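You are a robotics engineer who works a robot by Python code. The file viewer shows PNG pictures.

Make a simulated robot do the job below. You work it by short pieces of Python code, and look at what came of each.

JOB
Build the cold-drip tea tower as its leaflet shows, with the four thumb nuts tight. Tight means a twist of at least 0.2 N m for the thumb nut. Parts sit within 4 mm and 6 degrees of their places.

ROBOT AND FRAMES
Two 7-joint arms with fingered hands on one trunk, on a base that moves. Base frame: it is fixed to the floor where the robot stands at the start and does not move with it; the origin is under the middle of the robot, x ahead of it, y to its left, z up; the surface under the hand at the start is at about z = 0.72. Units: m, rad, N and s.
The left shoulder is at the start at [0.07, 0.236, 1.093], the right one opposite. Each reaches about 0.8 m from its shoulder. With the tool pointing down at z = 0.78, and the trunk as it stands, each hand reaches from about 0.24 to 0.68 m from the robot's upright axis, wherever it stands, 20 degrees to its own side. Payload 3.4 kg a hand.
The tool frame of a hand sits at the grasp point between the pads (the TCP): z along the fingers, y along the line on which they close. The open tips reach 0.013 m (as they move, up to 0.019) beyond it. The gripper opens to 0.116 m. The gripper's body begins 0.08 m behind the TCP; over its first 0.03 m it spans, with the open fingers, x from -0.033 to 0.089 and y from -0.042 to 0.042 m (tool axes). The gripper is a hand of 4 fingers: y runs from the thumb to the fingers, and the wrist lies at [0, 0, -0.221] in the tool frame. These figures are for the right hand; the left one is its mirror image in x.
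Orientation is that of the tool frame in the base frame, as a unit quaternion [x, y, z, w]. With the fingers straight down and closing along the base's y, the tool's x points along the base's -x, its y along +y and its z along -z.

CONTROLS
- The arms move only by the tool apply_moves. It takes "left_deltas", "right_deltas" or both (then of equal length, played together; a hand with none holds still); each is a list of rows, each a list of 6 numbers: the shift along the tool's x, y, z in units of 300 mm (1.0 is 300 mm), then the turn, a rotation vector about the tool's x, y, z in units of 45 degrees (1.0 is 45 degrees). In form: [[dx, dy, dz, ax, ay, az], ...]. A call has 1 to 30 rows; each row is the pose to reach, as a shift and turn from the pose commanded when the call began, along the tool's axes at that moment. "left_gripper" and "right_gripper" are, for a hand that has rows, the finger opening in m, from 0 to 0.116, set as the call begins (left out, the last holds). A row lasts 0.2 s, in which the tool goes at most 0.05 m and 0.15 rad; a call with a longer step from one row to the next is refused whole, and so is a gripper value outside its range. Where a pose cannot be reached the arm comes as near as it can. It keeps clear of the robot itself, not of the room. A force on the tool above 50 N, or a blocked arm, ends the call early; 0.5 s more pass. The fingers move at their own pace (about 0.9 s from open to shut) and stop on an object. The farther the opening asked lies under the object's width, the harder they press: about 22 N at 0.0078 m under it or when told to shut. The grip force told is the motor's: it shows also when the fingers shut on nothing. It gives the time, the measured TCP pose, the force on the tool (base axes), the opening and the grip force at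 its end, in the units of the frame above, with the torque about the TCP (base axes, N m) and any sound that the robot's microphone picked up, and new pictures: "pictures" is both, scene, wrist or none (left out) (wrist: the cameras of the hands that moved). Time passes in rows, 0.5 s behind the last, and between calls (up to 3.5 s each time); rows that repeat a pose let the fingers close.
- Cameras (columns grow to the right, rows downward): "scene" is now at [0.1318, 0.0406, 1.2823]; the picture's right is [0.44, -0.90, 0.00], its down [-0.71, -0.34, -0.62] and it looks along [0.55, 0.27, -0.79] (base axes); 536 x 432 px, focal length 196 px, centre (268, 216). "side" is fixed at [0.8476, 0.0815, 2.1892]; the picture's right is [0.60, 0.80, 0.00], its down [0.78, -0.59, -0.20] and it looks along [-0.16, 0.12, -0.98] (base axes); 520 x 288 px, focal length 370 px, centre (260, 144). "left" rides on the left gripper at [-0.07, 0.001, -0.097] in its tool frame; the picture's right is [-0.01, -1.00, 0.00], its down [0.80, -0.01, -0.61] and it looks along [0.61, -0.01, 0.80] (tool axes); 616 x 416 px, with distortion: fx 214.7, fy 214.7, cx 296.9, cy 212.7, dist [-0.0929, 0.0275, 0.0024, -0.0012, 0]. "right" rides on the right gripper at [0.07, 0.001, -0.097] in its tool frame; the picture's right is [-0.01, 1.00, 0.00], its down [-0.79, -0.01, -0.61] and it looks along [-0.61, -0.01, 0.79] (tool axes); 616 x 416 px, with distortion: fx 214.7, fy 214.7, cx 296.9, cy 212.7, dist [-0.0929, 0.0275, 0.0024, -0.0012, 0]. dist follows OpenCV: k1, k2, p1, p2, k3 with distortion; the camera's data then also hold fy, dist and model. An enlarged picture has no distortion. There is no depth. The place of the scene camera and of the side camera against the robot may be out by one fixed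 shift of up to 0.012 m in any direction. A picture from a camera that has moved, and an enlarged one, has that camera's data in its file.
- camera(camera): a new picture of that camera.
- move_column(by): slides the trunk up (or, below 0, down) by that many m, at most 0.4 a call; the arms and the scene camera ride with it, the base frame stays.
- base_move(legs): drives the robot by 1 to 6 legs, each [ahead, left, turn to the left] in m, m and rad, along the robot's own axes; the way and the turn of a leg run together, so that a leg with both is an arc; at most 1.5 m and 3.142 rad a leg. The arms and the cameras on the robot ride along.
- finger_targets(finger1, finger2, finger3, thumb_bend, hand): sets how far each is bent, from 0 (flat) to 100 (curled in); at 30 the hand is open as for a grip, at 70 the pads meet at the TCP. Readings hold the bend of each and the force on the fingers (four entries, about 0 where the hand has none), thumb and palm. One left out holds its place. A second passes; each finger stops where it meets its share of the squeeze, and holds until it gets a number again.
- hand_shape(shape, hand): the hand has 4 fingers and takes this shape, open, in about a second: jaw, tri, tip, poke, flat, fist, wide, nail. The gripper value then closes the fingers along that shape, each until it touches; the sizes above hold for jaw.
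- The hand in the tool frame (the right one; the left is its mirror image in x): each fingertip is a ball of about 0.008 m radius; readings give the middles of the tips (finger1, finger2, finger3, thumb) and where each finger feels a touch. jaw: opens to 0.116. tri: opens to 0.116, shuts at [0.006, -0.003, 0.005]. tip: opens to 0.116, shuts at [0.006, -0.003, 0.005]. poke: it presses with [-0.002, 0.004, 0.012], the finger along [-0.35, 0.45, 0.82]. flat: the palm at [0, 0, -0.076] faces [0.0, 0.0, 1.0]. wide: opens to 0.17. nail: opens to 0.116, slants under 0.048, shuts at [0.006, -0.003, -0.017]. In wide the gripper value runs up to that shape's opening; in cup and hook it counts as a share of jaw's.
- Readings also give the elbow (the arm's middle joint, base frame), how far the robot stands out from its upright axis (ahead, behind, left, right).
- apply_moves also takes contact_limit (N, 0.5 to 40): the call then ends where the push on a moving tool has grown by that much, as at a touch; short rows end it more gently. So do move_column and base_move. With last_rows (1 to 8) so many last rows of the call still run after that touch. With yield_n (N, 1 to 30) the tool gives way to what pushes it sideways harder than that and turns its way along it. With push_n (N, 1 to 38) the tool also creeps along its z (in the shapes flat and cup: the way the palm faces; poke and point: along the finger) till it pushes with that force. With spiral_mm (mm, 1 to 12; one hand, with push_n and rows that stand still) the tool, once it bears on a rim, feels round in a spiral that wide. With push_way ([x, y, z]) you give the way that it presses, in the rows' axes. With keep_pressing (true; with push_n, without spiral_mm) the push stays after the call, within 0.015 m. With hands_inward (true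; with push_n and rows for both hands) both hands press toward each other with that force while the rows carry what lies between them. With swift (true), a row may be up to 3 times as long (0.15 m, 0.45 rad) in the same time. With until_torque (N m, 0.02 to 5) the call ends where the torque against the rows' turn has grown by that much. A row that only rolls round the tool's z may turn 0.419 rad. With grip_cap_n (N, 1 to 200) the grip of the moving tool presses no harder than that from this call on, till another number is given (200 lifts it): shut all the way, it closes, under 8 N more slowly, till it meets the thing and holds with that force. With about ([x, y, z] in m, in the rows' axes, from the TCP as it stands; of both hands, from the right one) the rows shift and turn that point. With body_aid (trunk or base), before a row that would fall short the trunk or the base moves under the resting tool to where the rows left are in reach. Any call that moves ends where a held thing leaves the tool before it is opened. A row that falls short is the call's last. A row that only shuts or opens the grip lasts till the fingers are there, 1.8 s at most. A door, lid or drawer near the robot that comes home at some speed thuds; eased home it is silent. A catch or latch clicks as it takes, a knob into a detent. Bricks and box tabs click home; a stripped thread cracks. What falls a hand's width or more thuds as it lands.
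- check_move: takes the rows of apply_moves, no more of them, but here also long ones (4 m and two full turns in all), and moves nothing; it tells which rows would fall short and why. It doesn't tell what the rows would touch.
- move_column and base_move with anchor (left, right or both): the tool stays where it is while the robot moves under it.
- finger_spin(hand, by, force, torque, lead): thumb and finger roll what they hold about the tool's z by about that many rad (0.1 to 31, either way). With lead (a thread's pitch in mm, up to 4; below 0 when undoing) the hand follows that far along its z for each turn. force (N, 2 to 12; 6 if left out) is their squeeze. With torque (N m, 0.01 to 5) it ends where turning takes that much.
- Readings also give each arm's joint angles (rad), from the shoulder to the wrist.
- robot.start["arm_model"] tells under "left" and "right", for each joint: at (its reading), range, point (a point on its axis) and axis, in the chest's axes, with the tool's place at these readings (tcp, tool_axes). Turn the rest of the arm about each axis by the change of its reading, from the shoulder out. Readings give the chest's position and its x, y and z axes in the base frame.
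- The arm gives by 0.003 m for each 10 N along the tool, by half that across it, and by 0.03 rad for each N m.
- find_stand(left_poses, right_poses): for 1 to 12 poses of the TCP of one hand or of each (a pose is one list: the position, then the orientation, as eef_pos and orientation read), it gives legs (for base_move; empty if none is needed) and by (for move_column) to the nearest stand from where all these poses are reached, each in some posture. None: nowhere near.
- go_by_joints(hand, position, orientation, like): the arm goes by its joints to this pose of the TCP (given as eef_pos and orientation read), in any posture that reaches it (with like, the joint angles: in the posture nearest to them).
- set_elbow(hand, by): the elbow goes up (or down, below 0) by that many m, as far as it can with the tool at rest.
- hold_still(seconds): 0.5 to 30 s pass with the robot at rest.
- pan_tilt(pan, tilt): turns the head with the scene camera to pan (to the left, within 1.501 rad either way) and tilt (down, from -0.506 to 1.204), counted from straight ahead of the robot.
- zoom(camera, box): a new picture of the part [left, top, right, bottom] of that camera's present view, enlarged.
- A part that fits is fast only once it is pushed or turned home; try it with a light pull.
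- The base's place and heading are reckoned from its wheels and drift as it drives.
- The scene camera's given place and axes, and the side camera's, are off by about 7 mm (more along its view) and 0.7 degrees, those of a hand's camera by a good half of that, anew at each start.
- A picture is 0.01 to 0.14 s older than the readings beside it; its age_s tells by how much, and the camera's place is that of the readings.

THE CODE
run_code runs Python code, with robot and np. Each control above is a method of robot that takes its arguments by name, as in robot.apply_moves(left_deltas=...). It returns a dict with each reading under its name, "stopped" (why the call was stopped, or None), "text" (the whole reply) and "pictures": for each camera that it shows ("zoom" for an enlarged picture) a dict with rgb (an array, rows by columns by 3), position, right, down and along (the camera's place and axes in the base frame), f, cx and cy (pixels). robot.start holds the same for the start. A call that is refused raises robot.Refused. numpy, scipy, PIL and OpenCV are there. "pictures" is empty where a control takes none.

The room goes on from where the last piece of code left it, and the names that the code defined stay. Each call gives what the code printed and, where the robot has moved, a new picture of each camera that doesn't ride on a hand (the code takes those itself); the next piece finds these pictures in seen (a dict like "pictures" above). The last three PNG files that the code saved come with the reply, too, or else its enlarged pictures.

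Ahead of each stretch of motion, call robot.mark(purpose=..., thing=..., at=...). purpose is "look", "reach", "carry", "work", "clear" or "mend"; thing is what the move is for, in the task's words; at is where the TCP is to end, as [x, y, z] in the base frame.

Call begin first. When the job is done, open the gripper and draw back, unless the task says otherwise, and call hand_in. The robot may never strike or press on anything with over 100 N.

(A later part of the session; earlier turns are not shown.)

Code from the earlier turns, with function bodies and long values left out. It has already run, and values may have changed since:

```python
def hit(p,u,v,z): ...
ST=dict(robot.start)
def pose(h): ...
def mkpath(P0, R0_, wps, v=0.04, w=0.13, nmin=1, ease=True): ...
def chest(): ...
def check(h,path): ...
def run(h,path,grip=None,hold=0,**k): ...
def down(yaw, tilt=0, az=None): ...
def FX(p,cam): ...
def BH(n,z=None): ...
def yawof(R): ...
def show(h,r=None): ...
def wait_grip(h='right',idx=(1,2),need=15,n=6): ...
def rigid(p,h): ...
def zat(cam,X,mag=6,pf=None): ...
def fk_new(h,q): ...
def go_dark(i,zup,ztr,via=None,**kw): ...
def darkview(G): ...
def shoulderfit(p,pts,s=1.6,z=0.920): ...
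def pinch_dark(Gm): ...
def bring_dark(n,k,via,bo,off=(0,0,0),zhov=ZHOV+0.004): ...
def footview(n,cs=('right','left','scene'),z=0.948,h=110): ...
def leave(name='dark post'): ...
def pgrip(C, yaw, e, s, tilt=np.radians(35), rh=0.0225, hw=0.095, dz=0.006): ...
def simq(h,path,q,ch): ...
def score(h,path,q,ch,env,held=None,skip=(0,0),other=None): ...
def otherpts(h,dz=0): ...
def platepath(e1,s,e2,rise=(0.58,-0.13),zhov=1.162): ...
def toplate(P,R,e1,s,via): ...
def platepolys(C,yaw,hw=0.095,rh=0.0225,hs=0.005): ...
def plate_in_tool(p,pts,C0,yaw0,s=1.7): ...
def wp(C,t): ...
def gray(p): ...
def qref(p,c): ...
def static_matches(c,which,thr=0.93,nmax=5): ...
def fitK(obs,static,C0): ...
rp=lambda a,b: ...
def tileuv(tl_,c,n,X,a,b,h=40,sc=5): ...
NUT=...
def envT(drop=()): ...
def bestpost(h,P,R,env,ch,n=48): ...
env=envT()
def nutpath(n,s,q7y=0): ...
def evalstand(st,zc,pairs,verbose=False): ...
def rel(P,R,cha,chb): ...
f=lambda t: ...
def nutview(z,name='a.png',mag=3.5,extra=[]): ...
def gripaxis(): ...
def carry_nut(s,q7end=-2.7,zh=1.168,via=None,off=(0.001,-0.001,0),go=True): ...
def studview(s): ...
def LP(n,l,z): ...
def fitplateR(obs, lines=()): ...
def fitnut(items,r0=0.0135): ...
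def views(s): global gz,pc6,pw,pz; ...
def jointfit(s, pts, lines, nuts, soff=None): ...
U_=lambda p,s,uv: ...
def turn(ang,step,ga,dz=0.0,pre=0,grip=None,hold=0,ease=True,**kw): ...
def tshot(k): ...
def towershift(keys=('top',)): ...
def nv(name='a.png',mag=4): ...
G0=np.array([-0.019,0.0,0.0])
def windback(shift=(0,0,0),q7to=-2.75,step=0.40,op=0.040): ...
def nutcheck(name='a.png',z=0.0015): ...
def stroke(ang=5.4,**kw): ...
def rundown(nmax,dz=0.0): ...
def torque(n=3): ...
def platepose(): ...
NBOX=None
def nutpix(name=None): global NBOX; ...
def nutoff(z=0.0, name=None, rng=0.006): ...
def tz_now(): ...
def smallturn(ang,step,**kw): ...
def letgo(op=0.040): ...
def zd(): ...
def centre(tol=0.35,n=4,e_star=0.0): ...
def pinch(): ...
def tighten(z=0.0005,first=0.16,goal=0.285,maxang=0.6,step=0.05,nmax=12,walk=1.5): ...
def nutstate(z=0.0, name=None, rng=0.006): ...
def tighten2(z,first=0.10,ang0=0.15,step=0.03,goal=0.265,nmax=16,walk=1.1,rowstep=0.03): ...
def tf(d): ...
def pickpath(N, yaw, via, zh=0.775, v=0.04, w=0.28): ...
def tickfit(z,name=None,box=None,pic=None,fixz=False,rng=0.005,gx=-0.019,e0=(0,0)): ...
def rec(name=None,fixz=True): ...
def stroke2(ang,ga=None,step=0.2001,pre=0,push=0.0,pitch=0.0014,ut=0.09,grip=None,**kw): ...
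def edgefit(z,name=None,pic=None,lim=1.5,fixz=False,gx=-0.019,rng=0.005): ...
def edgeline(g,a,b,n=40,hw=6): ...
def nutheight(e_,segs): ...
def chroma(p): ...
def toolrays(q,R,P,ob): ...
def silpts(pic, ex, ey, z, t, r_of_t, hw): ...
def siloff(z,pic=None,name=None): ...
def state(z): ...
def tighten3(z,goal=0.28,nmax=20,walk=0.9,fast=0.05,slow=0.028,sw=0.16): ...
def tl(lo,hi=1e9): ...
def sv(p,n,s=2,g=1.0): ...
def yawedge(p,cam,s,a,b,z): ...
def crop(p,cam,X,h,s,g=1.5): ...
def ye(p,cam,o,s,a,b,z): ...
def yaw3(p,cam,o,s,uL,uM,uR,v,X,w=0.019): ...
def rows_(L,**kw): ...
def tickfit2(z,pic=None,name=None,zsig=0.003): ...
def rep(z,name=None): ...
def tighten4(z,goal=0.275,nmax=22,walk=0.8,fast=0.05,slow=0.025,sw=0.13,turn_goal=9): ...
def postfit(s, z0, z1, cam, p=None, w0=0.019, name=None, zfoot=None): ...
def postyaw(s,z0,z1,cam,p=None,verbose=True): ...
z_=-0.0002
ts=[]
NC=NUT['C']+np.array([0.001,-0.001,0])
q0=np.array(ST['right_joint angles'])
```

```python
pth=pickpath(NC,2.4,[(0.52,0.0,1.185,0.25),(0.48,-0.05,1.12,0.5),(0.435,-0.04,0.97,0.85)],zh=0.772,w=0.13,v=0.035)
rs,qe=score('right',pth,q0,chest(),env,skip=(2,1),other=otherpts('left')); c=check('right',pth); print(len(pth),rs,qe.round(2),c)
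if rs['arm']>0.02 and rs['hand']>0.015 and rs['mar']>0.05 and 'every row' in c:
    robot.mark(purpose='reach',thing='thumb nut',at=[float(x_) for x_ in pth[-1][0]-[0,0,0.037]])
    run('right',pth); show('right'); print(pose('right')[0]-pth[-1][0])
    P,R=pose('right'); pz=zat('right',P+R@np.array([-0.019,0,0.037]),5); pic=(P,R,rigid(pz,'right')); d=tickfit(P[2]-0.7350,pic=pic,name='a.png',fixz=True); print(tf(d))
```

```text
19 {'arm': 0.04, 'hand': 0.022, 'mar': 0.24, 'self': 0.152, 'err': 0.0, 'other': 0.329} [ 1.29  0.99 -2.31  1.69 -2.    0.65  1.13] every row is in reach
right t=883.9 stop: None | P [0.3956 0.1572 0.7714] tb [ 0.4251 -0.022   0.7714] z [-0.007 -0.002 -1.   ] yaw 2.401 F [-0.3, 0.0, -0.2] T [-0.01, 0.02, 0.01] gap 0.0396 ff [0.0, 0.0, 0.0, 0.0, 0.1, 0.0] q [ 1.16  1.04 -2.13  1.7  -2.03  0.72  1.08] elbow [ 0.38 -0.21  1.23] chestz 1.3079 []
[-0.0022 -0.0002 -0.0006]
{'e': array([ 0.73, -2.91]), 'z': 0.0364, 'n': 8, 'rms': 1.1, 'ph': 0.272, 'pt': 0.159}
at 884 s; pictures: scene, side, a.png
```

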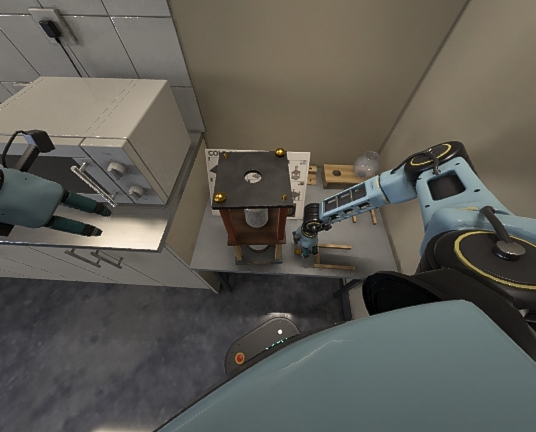

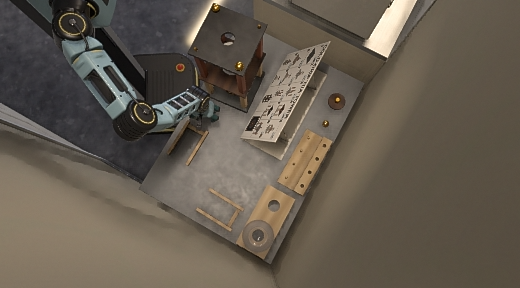

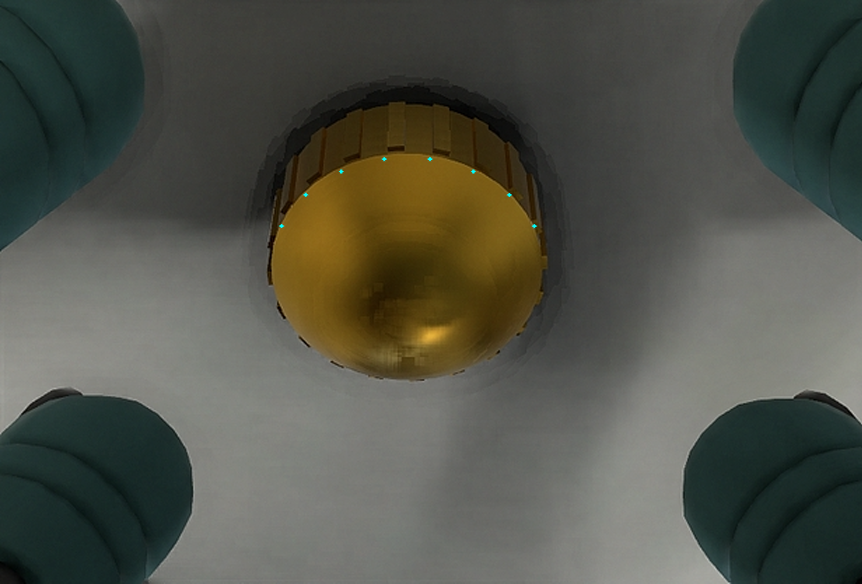

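```python
d=edgefit(P[2]-0.7350,pic=pic,lim=1.6,fixz=True,name='b.png'); print(tf(d))
Xn=P+R@np.r_[-0.019+d['e'][0]*1e-3,d['e'][1]*1e-3,d['z']]; print(Xn)
Rk=down(yawof(R)); Pk=np.r_[Xn[:2],0.7352]-Rk@(G0+[0.0006,0,0])
pth=mkpath(P,R,[(Pk+[0,0,0.012],Rk),(Pk,Rk)],v=0.012)
run('right',pth); show('right'); d=edgefit(0.0003,lim=1.6,name='a.png'); print(tf(d),siloff(pose('right')[0][2]-0.7350))
```

```text
{'e': array([ 1.05, -3.06]), 'z': 0.03704, 'n': 133, 'mad': 0.52, 'Z': 0.7344}
[0.3842 0.1715 0.7344]
right t=885.3 stop: None | P [0.3978 0.1588 0.7341] tb [ 0.4278 -0.0215  0.7341] z [ 0. -0. -1.] yaw 2.401 F [0.6, -0.5, 0.1] T [0.02, 0.0, 0.03] gap 0.0396 ff [0.0, 0.0, 0.1, 0.0, 0.0, 0.0] q [ 1.07  0.94 -2.12  1.55 -2.02  0.64  1.07] elbow [ 0.38 -0.19  1.21] chestz 1.3079 []
{'e': array([0.21, 1.03]), 'z': 0.00047, 'n': 116, 'mad': 0.76, 'Z': 0.7336} (array([2.43, 1.19]), 0.3)
at 885 s; pictures: scene, side, b.png, a.png
```

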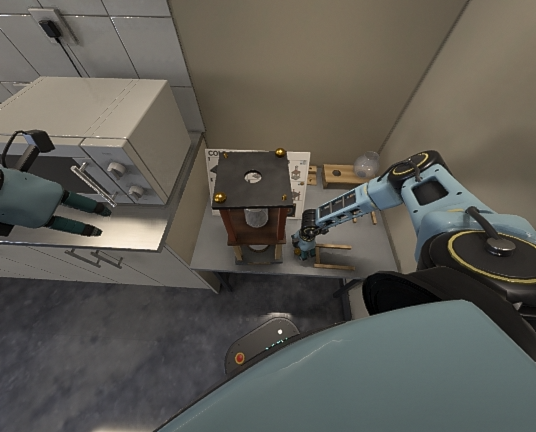

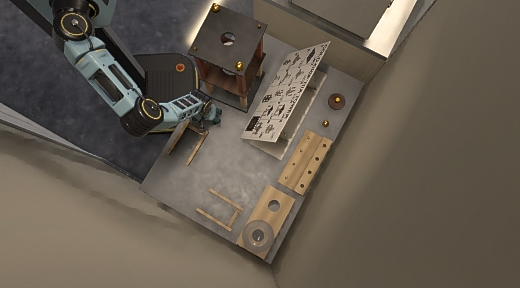

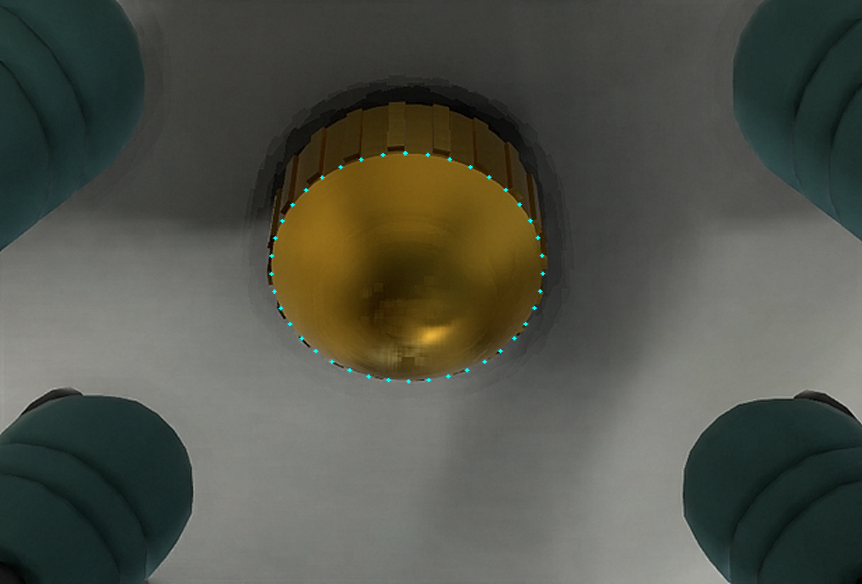

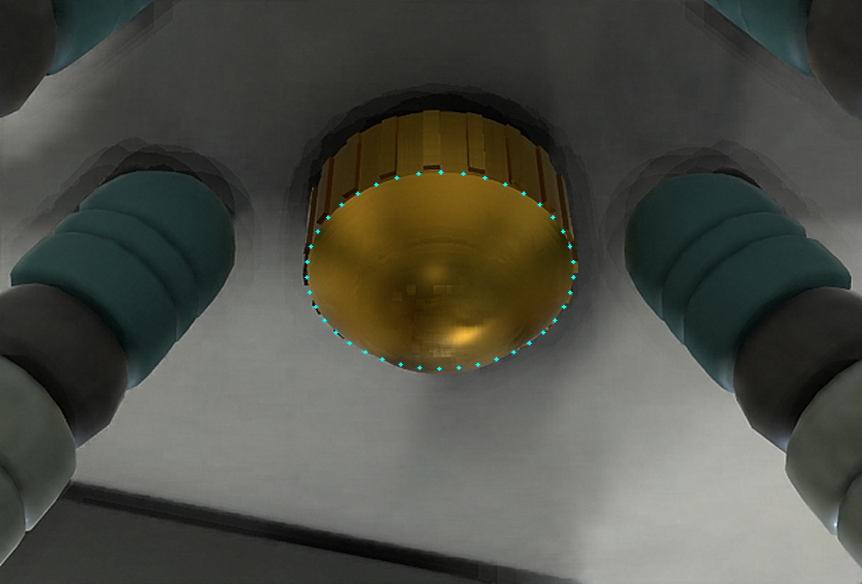

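```python
P,R=pose('right'); run('right',[(P,R)],grip=0.0,grip_cap_n=14); print(wait_grip(need=8)); show('right'); print(tf(edgefit(0.0,lim=1.1,fixz=True,name='a.png')),siloff(0.0))
carry_nut('fr',via=(0.43,-0.085,1.04),go=False)
```

```text
True
right t=890.5 stop: None | P [0.3976 0.1588 0.7339] tb [ 0.4276 -0.0214  0.7339] z [ 0. -0. -1.] yaw 2.401 F [0.0, -0.2, -0.7] T [-0.01, 0.01, 0.01] gap 0.0046 ff [0.1, 12.7, 12.7, 0.1, 0.0, 0.0] q [ 1.07  0.94 -2.12  1.55 -2.02  0.64  1.07] elbow [ 0.38 -0.19  1.21] chestz 1.3079 []
{'e': array([1.08, 0.27]), 'z': 0.0, 'n': 74, 'mad': 0.9, 'Z': 0.7339} (array([1.45, 0.34]), 0.25)
{'arm': 0.037, 'hand': 0.021, 'mar': 0.228, 'self': 0.143, 'err': 0.0, 'other': 0.232} [ 1.81  1.12 -1.53  2.29 -1.32  1.7  -2.7 ] 37 dyaw 4.03 every row is in reach
0 [ 1.08  0.95 -2.13  1.56 -2.02  0.65  1.06] E [ 0.38 -0.19  1.21] arm 0.038 tower11 hand 0.021 tower6 err 0.000 self 0.147
7 [ 1.47  1.51 -2.06  2.09 -1.91  1.06  0.33] E [ 0.32 -0.3   1.29] arm 0.067 rightwall5 hand 0.075 tower7 err 0.000 self 0.183
14 [ 1.67  1.71 -1.83  2.23 -1.69  1.45 -0.71] E [ 0.28 -0.33  1.3 ] arm 0.037 rightwall5 hand 0.092 kplate9 err 0.000 self 0.185
21 [ 1.85  1.45 -1.63  2.22 -1.41  1.73 -1.35] E [ 0.34 -0.29  1.32] arm 0.078 rightwall5 hand 0.049 post_fr9 err 0.000 self 0.181
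28 [ 1.88  1.21 -1.55  2.22 -1.3   1.75 -2.  ] E [ 0.38 -0.24  1.35] arm 0.129 rightwall5 hand 0.073 post_fr9 err 0.000 self 0.167
35 [ 1.84  1.11 -1.51  2.27 -1.28  1.73 -2.7 ] E [ 0.39 -0.22  1.35] arm 0.152 rightwall5 hand 0.071 post_fr8 err 0.000 self 0.161
36 [ 1.81  1.12 -1.53  2.29 -1.32  1.7  -2.7 ] E [ 0.39 -0.22  1.34] arm 0.150 rightwall5 hand 0.058 post_fr8 err 0.000 self 0.161
MIN arm 0.037 hand 0.021 jointmargin 0.23
at 891 s; pictures: scene, side, a.png
```

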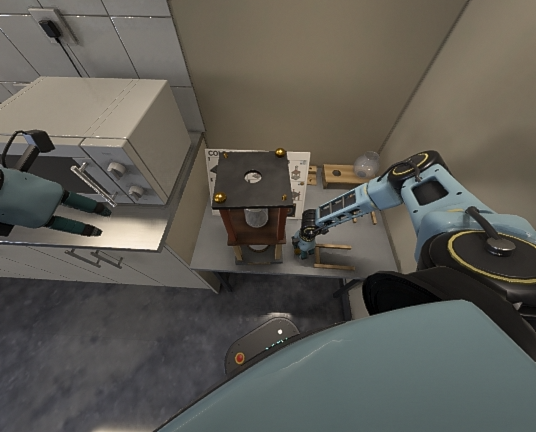

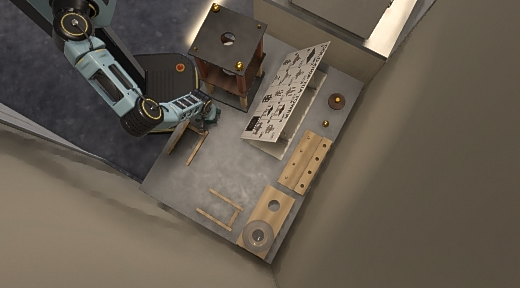

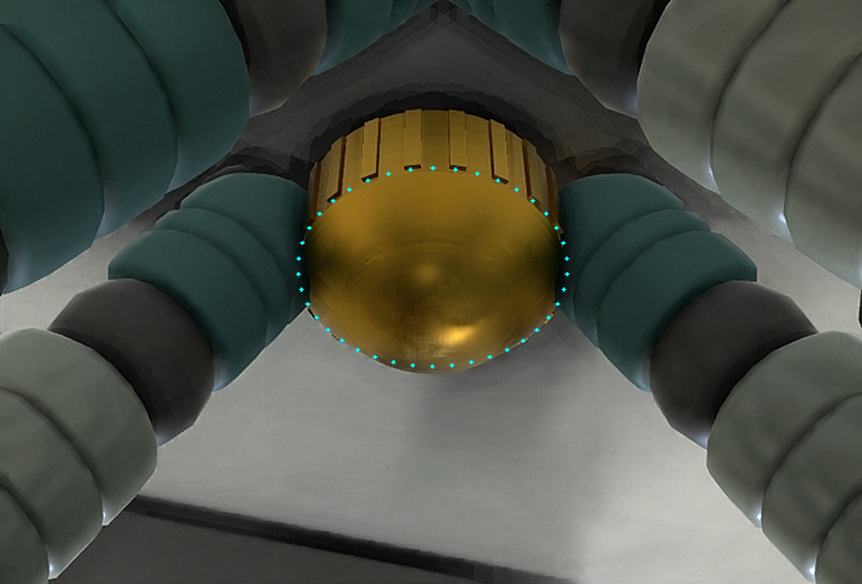

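```python
ok=carry_nut('fr',via=(0.45,-0.055,1.05))
if ok:
    P,R=pose('right'); p=rigid(robot.zoom(camera='right',box=NBOX)['pictures']['zoom'],'right'); q=FX(p,'right'); pic=(P,R,p)
    print(tf(edgefit(0.0,pic=pic,lim=1.1,fixz=True,name='a.png')),siloff(0.0,pic)); print('nominal stud in tool',(R.T@(BH('fr',1.142)-P)).round(4))
```

```text
{'arm': 0.038, 'hand': 0.021, 'mar': 0.228, 'self': 0.144, 'err': 0.0, 'other': 0.233} [ 1.85  1.12 -1.57  2.28 -1.31  1.68 -2.7 ] 37 dyaw 4.03 every row is in reach
right t=899.0 stop: None | P [0.2998 0.2263 1.1689] tb [0.3668 0.0807 1.1689] z [-0.001 -0.008 -1.   ] yaw 0.140 F [0.8, 0.9, -1.0] T [-0.02, -0.01, -0.02] gap 0.0046 ff [0.1, 12.6, 12.6, 0.1, 0.0, 0.0] q [ 1.67  1.11 -1.38  2.29 -1.35  1.75 -2.67] elbow [ 0.39 -0.22  1.33] chestz 1.3106 []
err [ 0.0003 -0.0021  0.0009] [[0.0192, 0.0066, 0.0046], [-0.019, 0.0193, 0.0041], [-0.0194, -0.0176, 0.0042], [0.0185, -0.0047, 0.0034]]
{'e': array([0.84, 0.04]), 'z': -0.0, 'n': 106, 'mad': 1.07, 'Z': 1.1689} (array([1.53, 0.3 ]), 0.48)
nominal stud in tool [-0.0182  0.0044  0.0268]
at 899 s; pictures: scene, side, a.png
```

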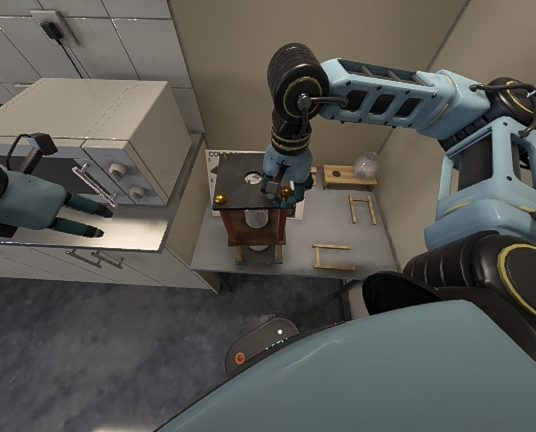

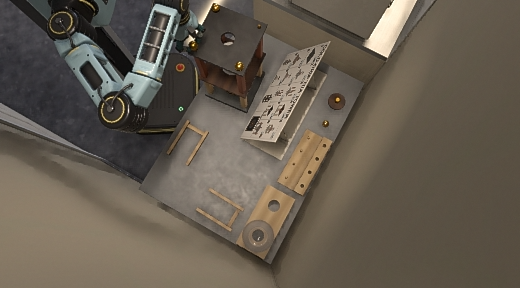

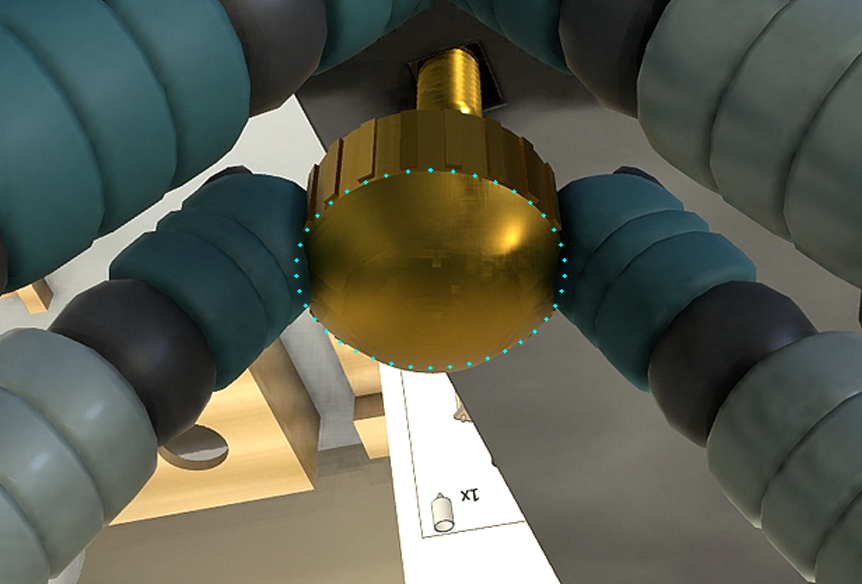

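```python
for zp in (1.1310,1.1320):
    A_=[R.T@(hit(q,a/1.4,b/1.4,zp)-P) for a,b in ((405,62),(477,40),(508,104))]; print(zp,np.round(A_,4),'centre',((A_[0]+A_[2])/2).round(4))
print('stud line',(R.T@(hit(q,449/1.4,105/1.4,1.136)-P)).round(4))
pz=zat('side',BH('fr',1.143),6); ps=zat('scene',BH('fr',1.143),6); c1,o1=crop(pz,'side',BH('fr',1.148),50,8); c1.save('b.png'); c2,o2=crop(ps,'scene',BH('fr',1.148),70,6); c2.save('c.png')
```

```text
1.131 [[-0.0166 -0.0031  0.0379]
 [-0.0133  0.0059  0.0378]
 [-0.023   0.0102  0.0378]] centre [-0.0198  0.0036  0.0378]
1.132 [[-0.016  -0.0031  0.0369]
 [-0.0127  0.0059  0.0368]
 [-0.0223  0.0101  0.0368]] centre [-0.0192  0.0035  0.0368]
stud line [-0.0198  0.0024  0.0328]
at 899 s; pictures: b.png, c.png
```

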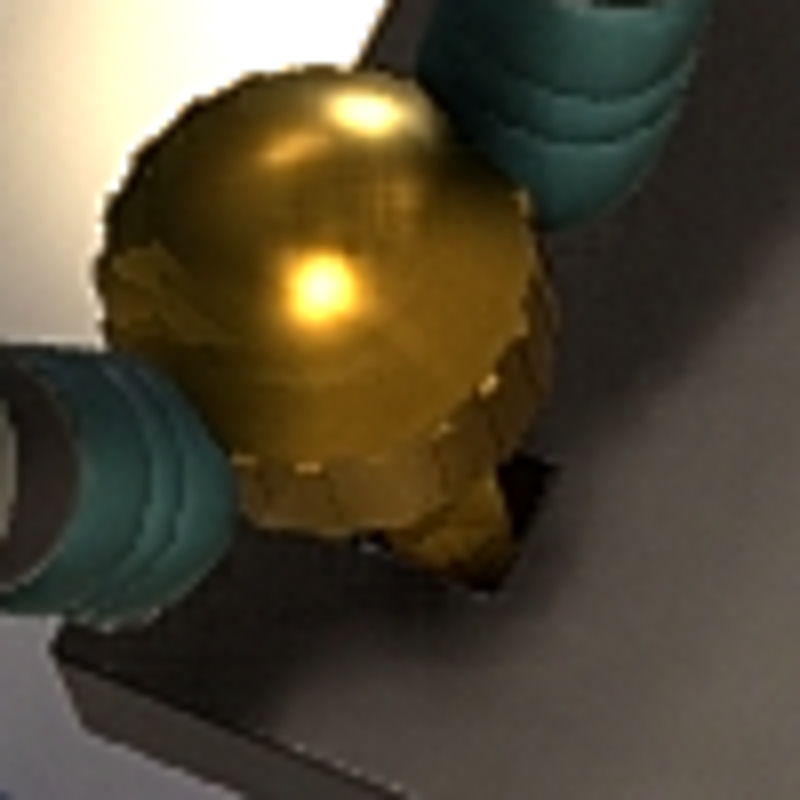

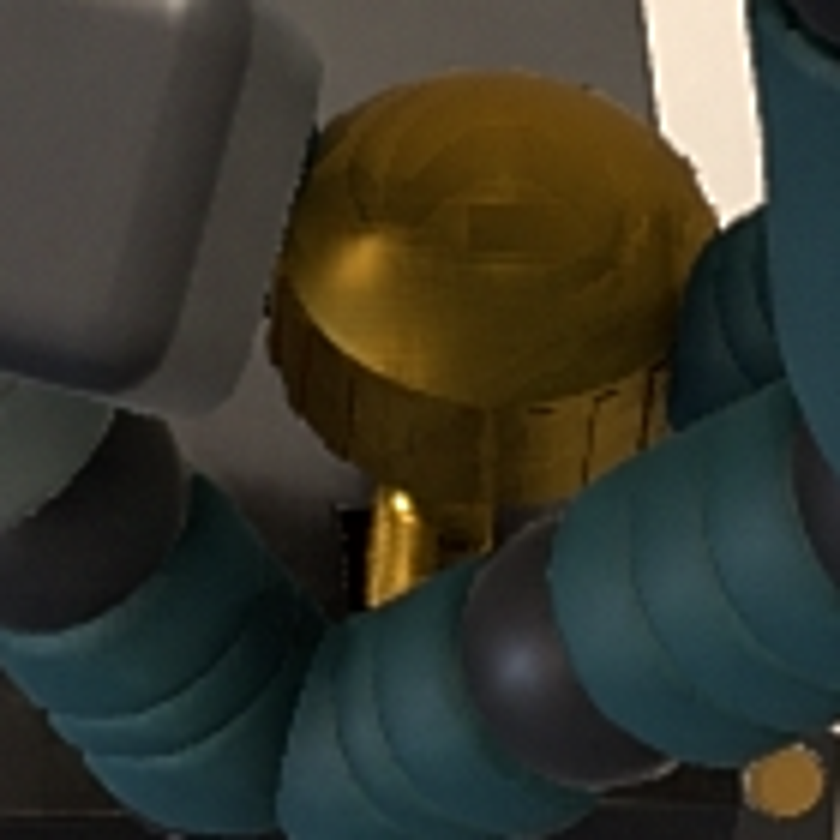

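```python
P,R=pose('right'); s_=R@np.array([-0.0019,0.0022,0]); s_[2]=0; Rk=down(yawof(R))
Pk=P+s_+R@G0-Rk@G0
zs_=[1.165,1.162,1.1595,1.1575,1.1555,1.154,1.1525,1.151,1.1495,1.148]
pth=[(np.r_[Pk[:2],z_],Rk) for z_ in zs_]
run('right',pth,contact_limit=2.5); show('right'); print(ST['right_touch'])
print(tf(edgefit(0.0,lim=1.1,fixz=True,name='a.png')),siloff(0.0)); print(towershift(('top','base')))
```

```text
right t=901.5 stop: stopped in row 10 (right hand): the force on the tool changed by as much as was asked; the commanded pose now lies on the row's line, as far along as the tool got | P [0.3005 0.2291 1.1524] tb [0.3686 0.083  1.1524] z [-0.     0.006 -1.   ] yaw 0.140 F [-0.8, -0.2, 1.3] T [0.0, 0.0, -0.04] gap 0.0046 ff [0.0, 13.5, 13.5, 0.0, 0.1, 0.0] q [ 1.63  1.12 -1.4   2.31 -1.41  1.71 -2.68] elbow [ 0.39 -0.22  1.33] chestz 1.3105 []
[None, [-0.0179, 0.0144, 0.0033], [-0.0185, -0.0129, 0.0034], None]
{'e': array([0.65, 0.3 ]), 'z': -0.0, 'n': 112, 'mad': 1.07, 'Z': 1.1524} (array([1.28, 0.36]), 0.26)
{'ctr': [0.5, 1.6], 'base': [-0.0, -0.0]}
at 902 s; pictures: scene, side, a.png
```

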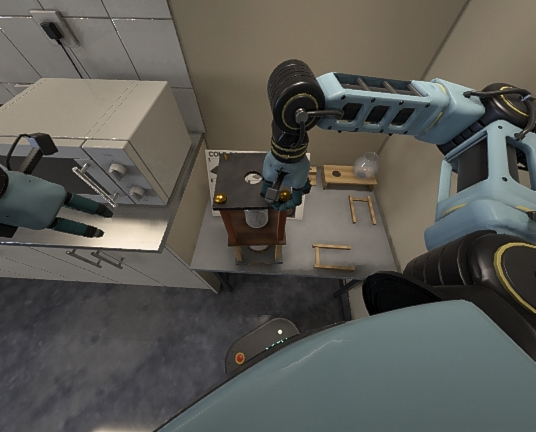

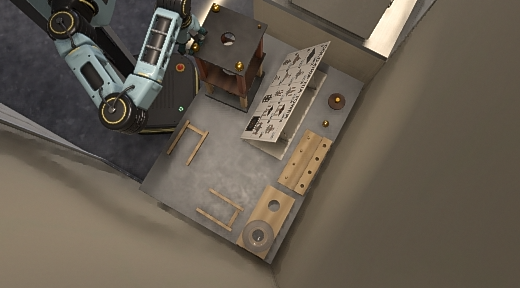

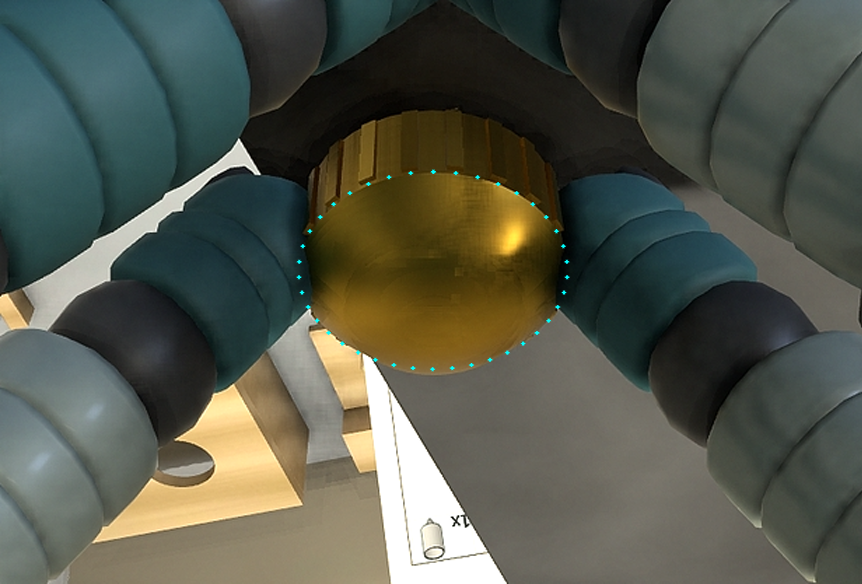

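```python
robot.mark(purpose='work',thing='front-right thumb nut',at=[float(x_) for x_ in pose('right')[0]])
y=postyaw('fr',0.94,1.0,'scene'); postyaw('fr',0.935,0.96,'side')
stroke2(5.5,ga=[-0.0182,0.0003,0],push=0.0006,pitch=0.00125,ut=0.10); TOT=ST['right_joint angles'][6]+2.68
print(siloff(0.0),towershift(('top','base'))); postyaw('fr',0.94,1.0,'scene'); postyaw('fr',0.935,0.96,'side'); postyaw('fr',0.76,0.80,'side')
if not ST['stopped']:
    windback(shift=(0.0002,0.0002,-0.0006)); e_=edgefit(-0.001,lim=1.6,name='a.png'); print(tf(e_),siloff(-0.001))
```

```text
fr 0.94 scene yaw 0.7 width 19.6 shift across -1.6 faces 19.3 3.5
fr 0.94 side yaw -0.3 width 19.2 shift across -0.2 faces 13.6 13.6
t 907.8 q7 -2.68->2.78 axis moved [ 0.0001  0.0004 -0.0031] z 1.1492 F [0.1, -1.0, 1.5] tz -0.004 ff [13.3, 13.5] None []
(array([0.53, 0.38]), 0.18) {'ctr': [0.5, 0.9], 'base': [-0.0, -0.0]}
fr 0.94 scene yaw -1.5 width 19.8 shift across -1.3 faces 19.6 2.8
fr 0.94 side yaw -2.2 width 19.2 shift across -0.4 faces 14.0 13.1
fr 0.76 side yaw -2.2 width 19.2 shift across 0.1 faces 14.0 13.1
t 912.3 back q7 -2.71 axis moved [-0.0006  0.0002  0.0003] z 1.1497 F [-0.4, 0.3, 0.2] ff [0.0, 0.0, 0.1, 0.0, 0.0, 0.0] None [ 1.43  1.11 -1.22  2.31 -1.47  1.77 -2.71]
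{'e': array([ 0.51, -0.46]), 'z': -0.00127, 'n': 102, 'mad': 0.98, 'Z': 1.1509} (array([ 0.82, -0.48]), 0.55)
at 912 s; pictures: scene, side, a.png
```

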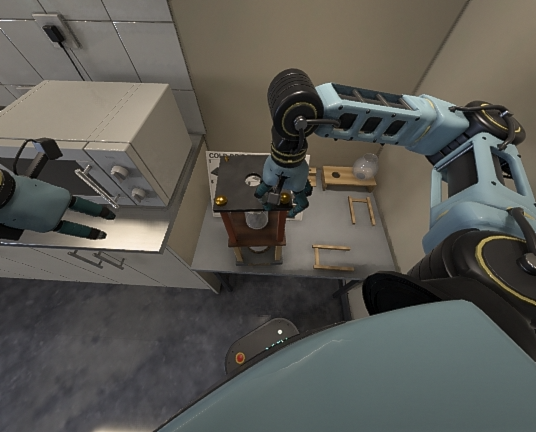

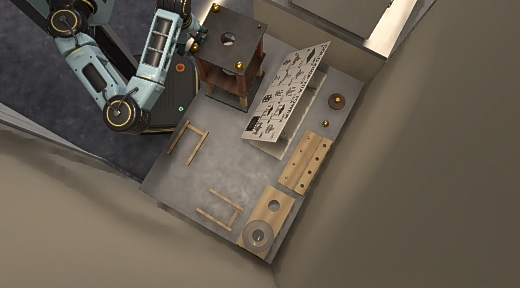

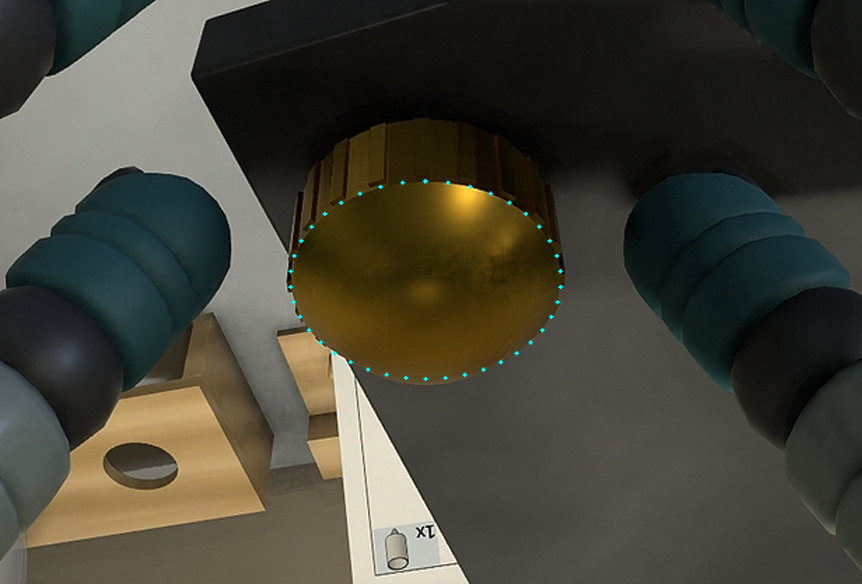

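```python
def runstroke(zt=1.1482,ang=5.5,cap=14,wb=True,q7to=-2.75):
    global TOT,e_
    P,R=pose('right'); run('right',[(P,R)],grip=0.0,grip_cap_n=cap); q7=ST['right_joint angles'][6]
    if min(ST['right_finger forces'][1:3])<6: wait_grip(need=6,n=2)
    z=e_['z']-0.0007; a=siloff(z)[0]
    stroke2(ang,step=0.2,pitch=0.0009,ut=0.10); TOT+=ST['right_joint angles'][6]-q7; b=siloff(z)[0]; ts=towershift(('top','base')); print('   total %.1f'%TOT,a,'->',b,ts)
    if ST['stopped'] or abs(b[0]-a[0])>2.5 or any(np.linalg.norm(v)>4 for v in ts.values()): return False
    if wb:
        dz=float(np.clip(pose('right')[0][2]-zt,-0.0015,0.001))*0.6
        windback(shift=((e_['e'][0]-0.6)*0.0005,e_['e'][1]*0.0005,dz),q7to=q7to); e_=edgefit(e_['z']+0.0006,lim=1.6,name='a.png'); print('  ',tf(e_),siloff(e_['z']))
        if abs(e_['e'][0]-0.6)>2.2 or abs(e_['e'][1])>2.5 or ST['stopped']: return False
    return True
for k in range(3):
    if not runstroke(): print('check'); break
postyaw('fr',0.935,0.96,'side'); postyaw('fr',0.76,0.80,'side')
```

```text
t 923.7 q7 -2.71->2.77 axis moved [ 0.0005  0.0003 -0.0018] z 1.1475 F [-0.4, -0.2, -2.0] tz 0.048 ff [12.2, 11.8] None []
   total 10.9 [ 1.6 -0.8] -> [ 1.84 -0.8 ] {'ctr': [0.6, 0.8], 'base': [-0.0, -0.0]}
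t 928.2 back q7 -2.72 axis moved [-0.0001 -0.0003  0.0025] z 1.1500 F [0.4, -0.2, -0.2] ff [0.1, 0.0, 0.0, 0.1, 0.1, 0.0] None [ 1.28  1.08 -1.08  2.31 -1.52  1.83 -2.72]
   {'e': array([-0.05, -0.73]), 'z': -0.0005, 'n': 95, 'mad': 0.93, 'Z': 1.1505} (array([ 0.56, -0.78]), 0.32)
t 940.5 q7 -2.71->2.75 axis moved [ 0.0001 -0.001  -0.0016] z 1.1484 F [-0.5, 1.1, -1.5] tz 0.030 ff [12.2, 11.7] None []
   total 16.4 [ 1.8  -0.44] -> [ 2.03 -0.41] {'ctr': [0.6, 0.9], 'base': [-0.0, -0.0]}
t 946.8 back q7 -2.72 axis moved [ 0.0004  0.0024 -0.0001] z 1.1484 F [1.3, 0.0, -0.4] ff [0.1, 0.0, 0.0, 0.0, 0.0, 0.1] None [ 1.28  1.08 -1.08  2.31 -1.52  1.83 -2.72]
   {'e': array([ 0.21, -0.86]), 'z': 0.00036, 'n': 91, 'mad': 0.57, 'Z': 1.148} (array([ 0.84, -0.93]), 0.4)
t 955.4 q7 -2.72->2.75 axis moved [ 0.0018  0.0003 -0.0008] z 1.1480 F [0.4, 0.6, -1.7] tz 0.030 ff [12.7, 12.4] None []
   total 21.9 [ 1.26 -0.48] -> [ 1.43 -0.59] {'ctr': [0.7, 0.8], 'base': [-0.0, -0.0]}
t 959.9 back q7 -2.72 axis moved [ 0.0009 -0.0007 -0.0016] z 1.1465 F [-0.2, 0.8, -1.0] ff [0.0, 0.0, 0.0, 0.0, 0.1, 0.0] None [ 1.27  1.08 -1.06  2.31 -1.52  1.84 -2.72]
   {'e': array([0.96, 0.25]), 'z': 0.00011, 'n': 93, 'mad': 0.78, 'Z': 1.1463} (array([1.68, 0.14]), 0.33)
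fr 0.94 side yaw -9.4 width 19.4 shift across -0.6 faces 15.7 11.4
fr 0.76 side yaw -6.0 width 19.4 shift across -0.1 faces 15.0 12.3
at 960 s; pictures: scene, side, a.png
```

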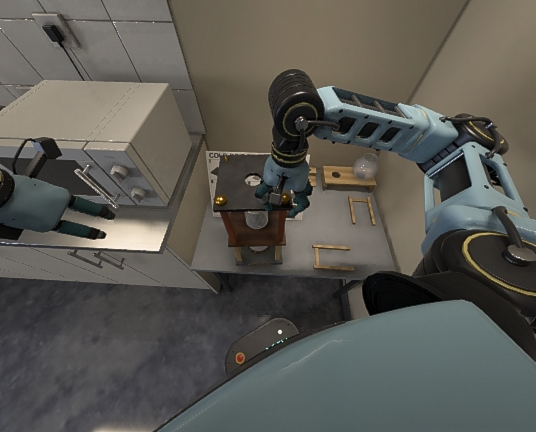

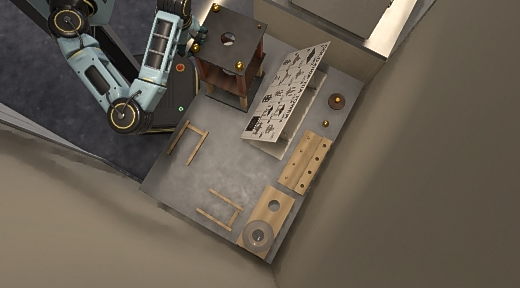

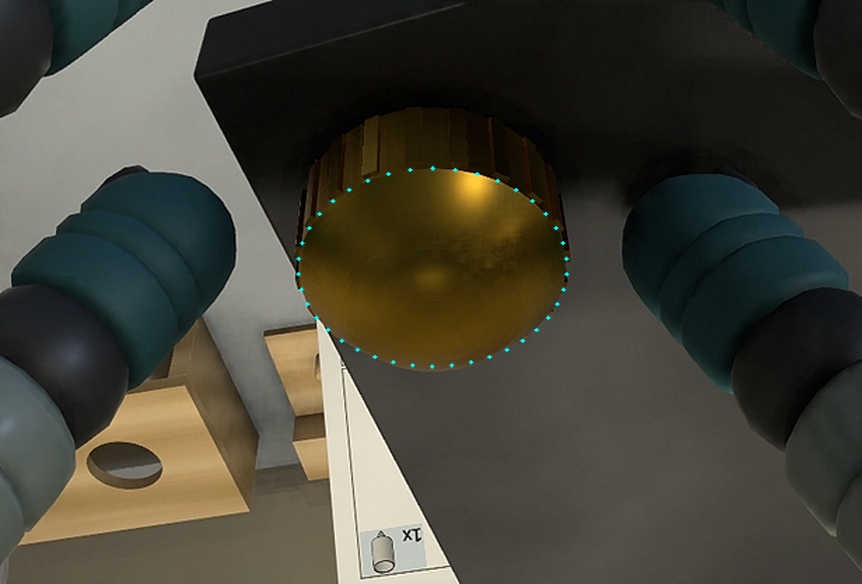

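```python
def posts(s='fr'):
    return (round(postyaw(s,0.935,0.96,'side',verbose=False),1),round(postyaw(s,0.76,0.80,'side',verbose=False),1))
rows_([(0.0004,0,-0.0005,0)],right_gripper=0.0,grip_cap_n=200); wait_grip(need=15,n=2); q7=ST['right_joint angles'][6]; z_=e_['z']-0.0003; print(siloff(z_),posts())
stroke2(2.3,step=0.1,pitch=0.00125,ut=0.08); TOT+=ST['right_joint angles'][6]-q7; print(TOT,siloff(z_,name='a.png'),posts())
```

```text
(array([1.8 , 0.22]), 0.36) (np.float64(-8.6), np.float64(-6.0))
t 968.3 q7 -2.72->-0.53 axis moved [-0.0016  0.0005  0.0019] z 1.1481 F [-1.6, -1.1, -2.2] tz 0.018 ff [18.7, 19.2] None []
24.055999999999997 (array([2.02, 0.06]), 0.16) (np.float64(-7.5), np.float64(-5.8))
at 968 s; pictures: scene, side, a.png
```

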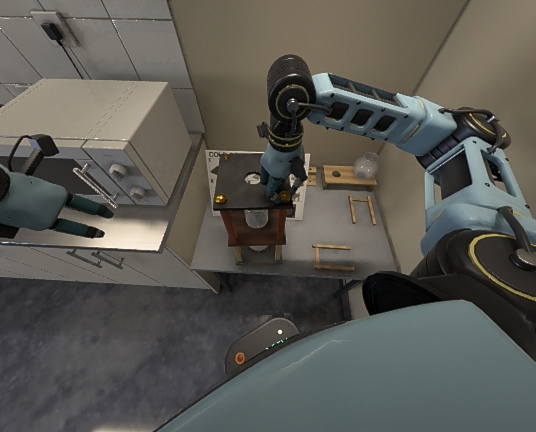

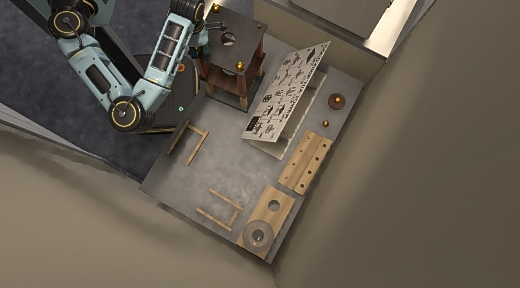

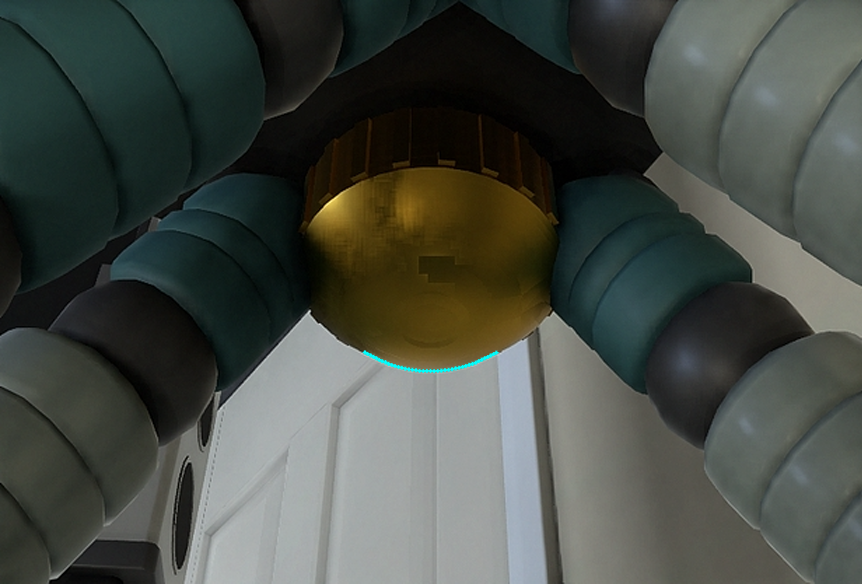

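```python
robot.mark(purpose='work',thing='front-right posts',at=[float(x_) for x_ in pose('right')[0]])
for k in range(5):
    rows_([(0,0,0,-0.05),(0,0,0,-0.1)]); TOT-=0.1; y=posts(); print('q7 %.3f'%ST['right_joint angles'][6],y,'scene %.1f %.1f'%(postyaw('fr',0.94,1.0,'scene',verbose=False),postyaw('fr',0.76,0.80,'scene',verbose=False)),'F',ST['right_wrist_force'],'tz %.3f'%tz_now(),siloff(z_)[0])
    if y[1]>-1.5 or y[0]>4: break
```

```text
q7 -0.618 (np.float64(-3.3), np.float64(-6.0)) scene -3.3 -1.4 F [0.1, 0.7, -1.7] tz -0.018 [2.06 0.09]
q7 -0.709 (np.float64(-1.3), np.float64(-6.4)) scene -1.8 -1.6 F [-1.0, -0.4, -1.4] tz -0.042 [1.88 0.12]
q7 -0.803 (np.float64(0.9), np.float64(-2.9)) scene -0.2 -1.1 F [0.1, -0.4, -0.9] tz -0.032 [2.01 0.07]
q7 -0.899 (np.float64(1.4), np.float64(-4.9)) scene 0.5 -1.1 F [-0.2, 0.0, -1.9] tz -0.048 [2.02 0.06]
q7 -0.991 (np.float64(1.3), np.float64(-3.7)) scene 0.5 -1.2 F [-0.4, -0.2, -1.3] tz -0.036 [2.06 0.08]
at 972 s; pictures: scene, side, 1723_zoom.png, 1725_zoom.png, 1726_zoom.png
```

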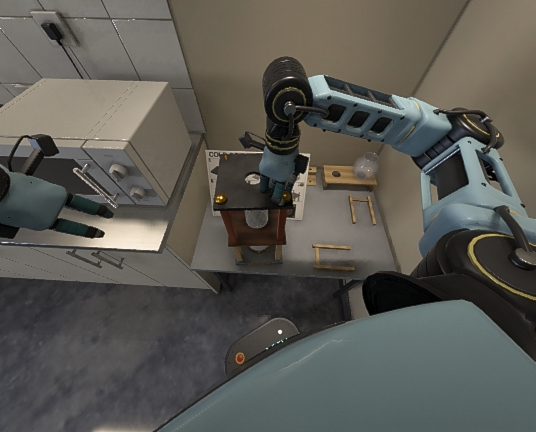

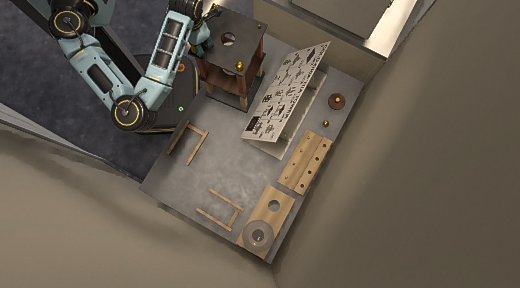

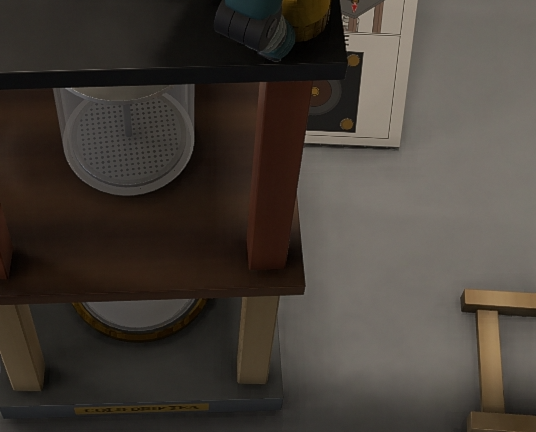

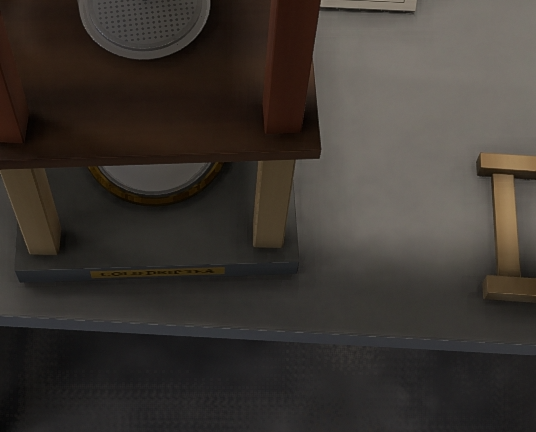

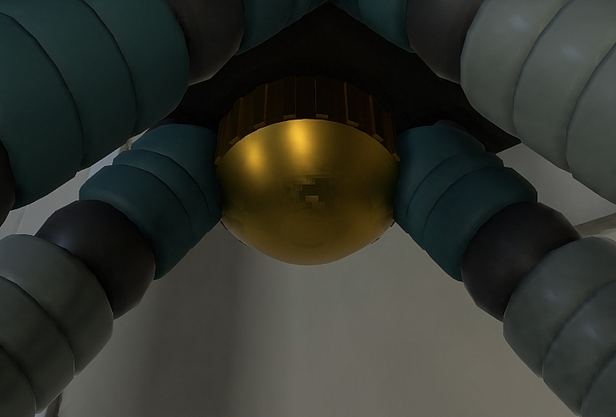

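```python
robot.mark(purpose='work',thing='front-right thumb nut',at=[float(x_) for x_ in pose('right')[0]])
q7=ST['right_joint angles'][6]
rows_([(0,0,0.0012,0),(0,0,0.0021,0),(0,0,0.0022,0.05),(0,0,0.0023,0.15),(0,0,0.0023,0.25),(0,0,0.0024,0.35),(0,0,0.0024,0.4)]); TOT+=ST['right_joint angles'][6]-q7
def pp(): print('q7 %.3f z %.4f'%(ST['right_joint angles'][6],pose('right')[0][2]),posts(),'scene %.1f %.1f'%(postyaw('fr',0.94,1.0,'scene',verbose=False),postyaw('fr',0.76,0.80,'scene',verbose=False)),'F',ST['right_wrist_force'],'tz %.3f'%tz_now(),ST['right_finger forces'][1:3],siloff(z_,name='a.png')[0],TOT)
pp()
```

```text
q7 -0.628 z 1.1466 (np.float64(-4.1), np.float64(-5.4)) scene -4.4 -1.3 F [-0.9, -1.7, 3.5] tz 0.011 [19.5, 20.1] [0.94 0.11] 23.91899999999999
at 974 s; pictures: scene, side, a.png
```

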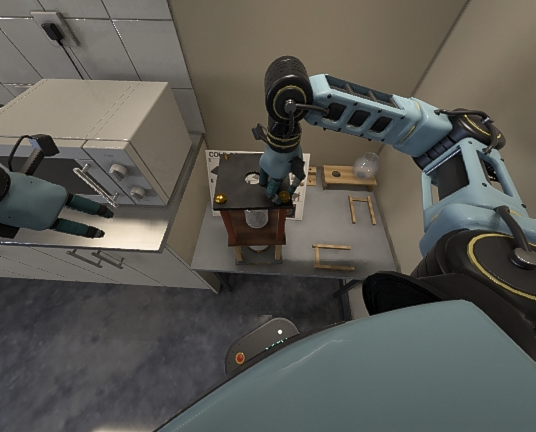

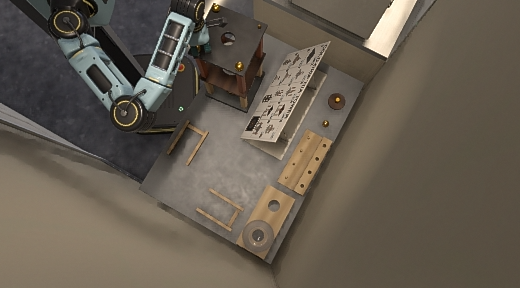

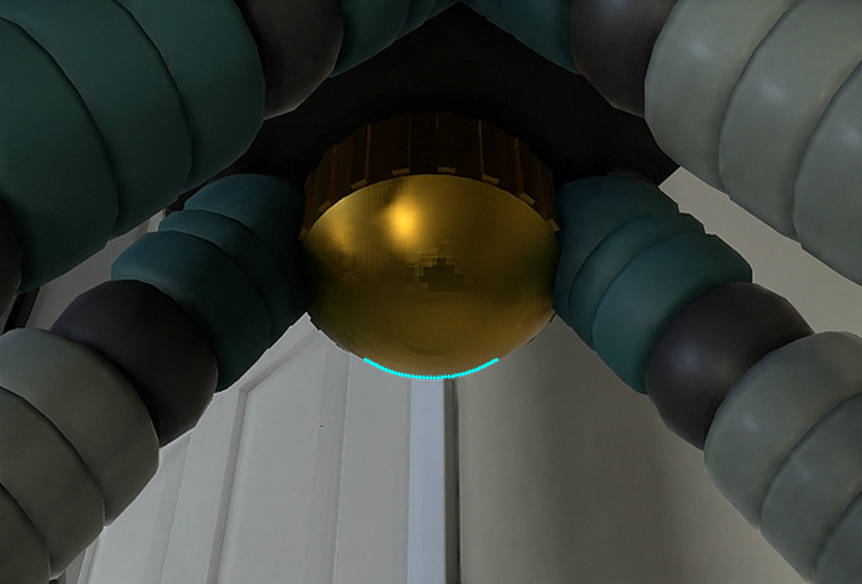

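```python
q7=ST['right_joint angles'][6]
rows_([(0,0,0.001,0),(0,0,0.0016,0),(0,0,0.0016,0),(0,0,0.0016,0.05),(0,0,0.0016,0.15),(0,0,0.0017,0.25),(0,0,0.0017,0.3)],until_torque=0.1); TOT+=ST['right_joint angles'][6]-q7; pp(); print(ST['right_touch'],ST['stopped'])
```

```text
q7 -0.347 z 1.1456 (np.float64(-4.4), np.float64(-5.6)) scene -4.3 -1.3 F [-0.7, 0.6, 6.0] tz 0.009 [20.4, 20.8] [0.5  0.12] 24.19999999999999
[None, [-0.0175, 0.013, 0.0037], [-0.0184, -0.0127, 0.0039], None] None
at 976 s; pictures: scene, side, a.png
```

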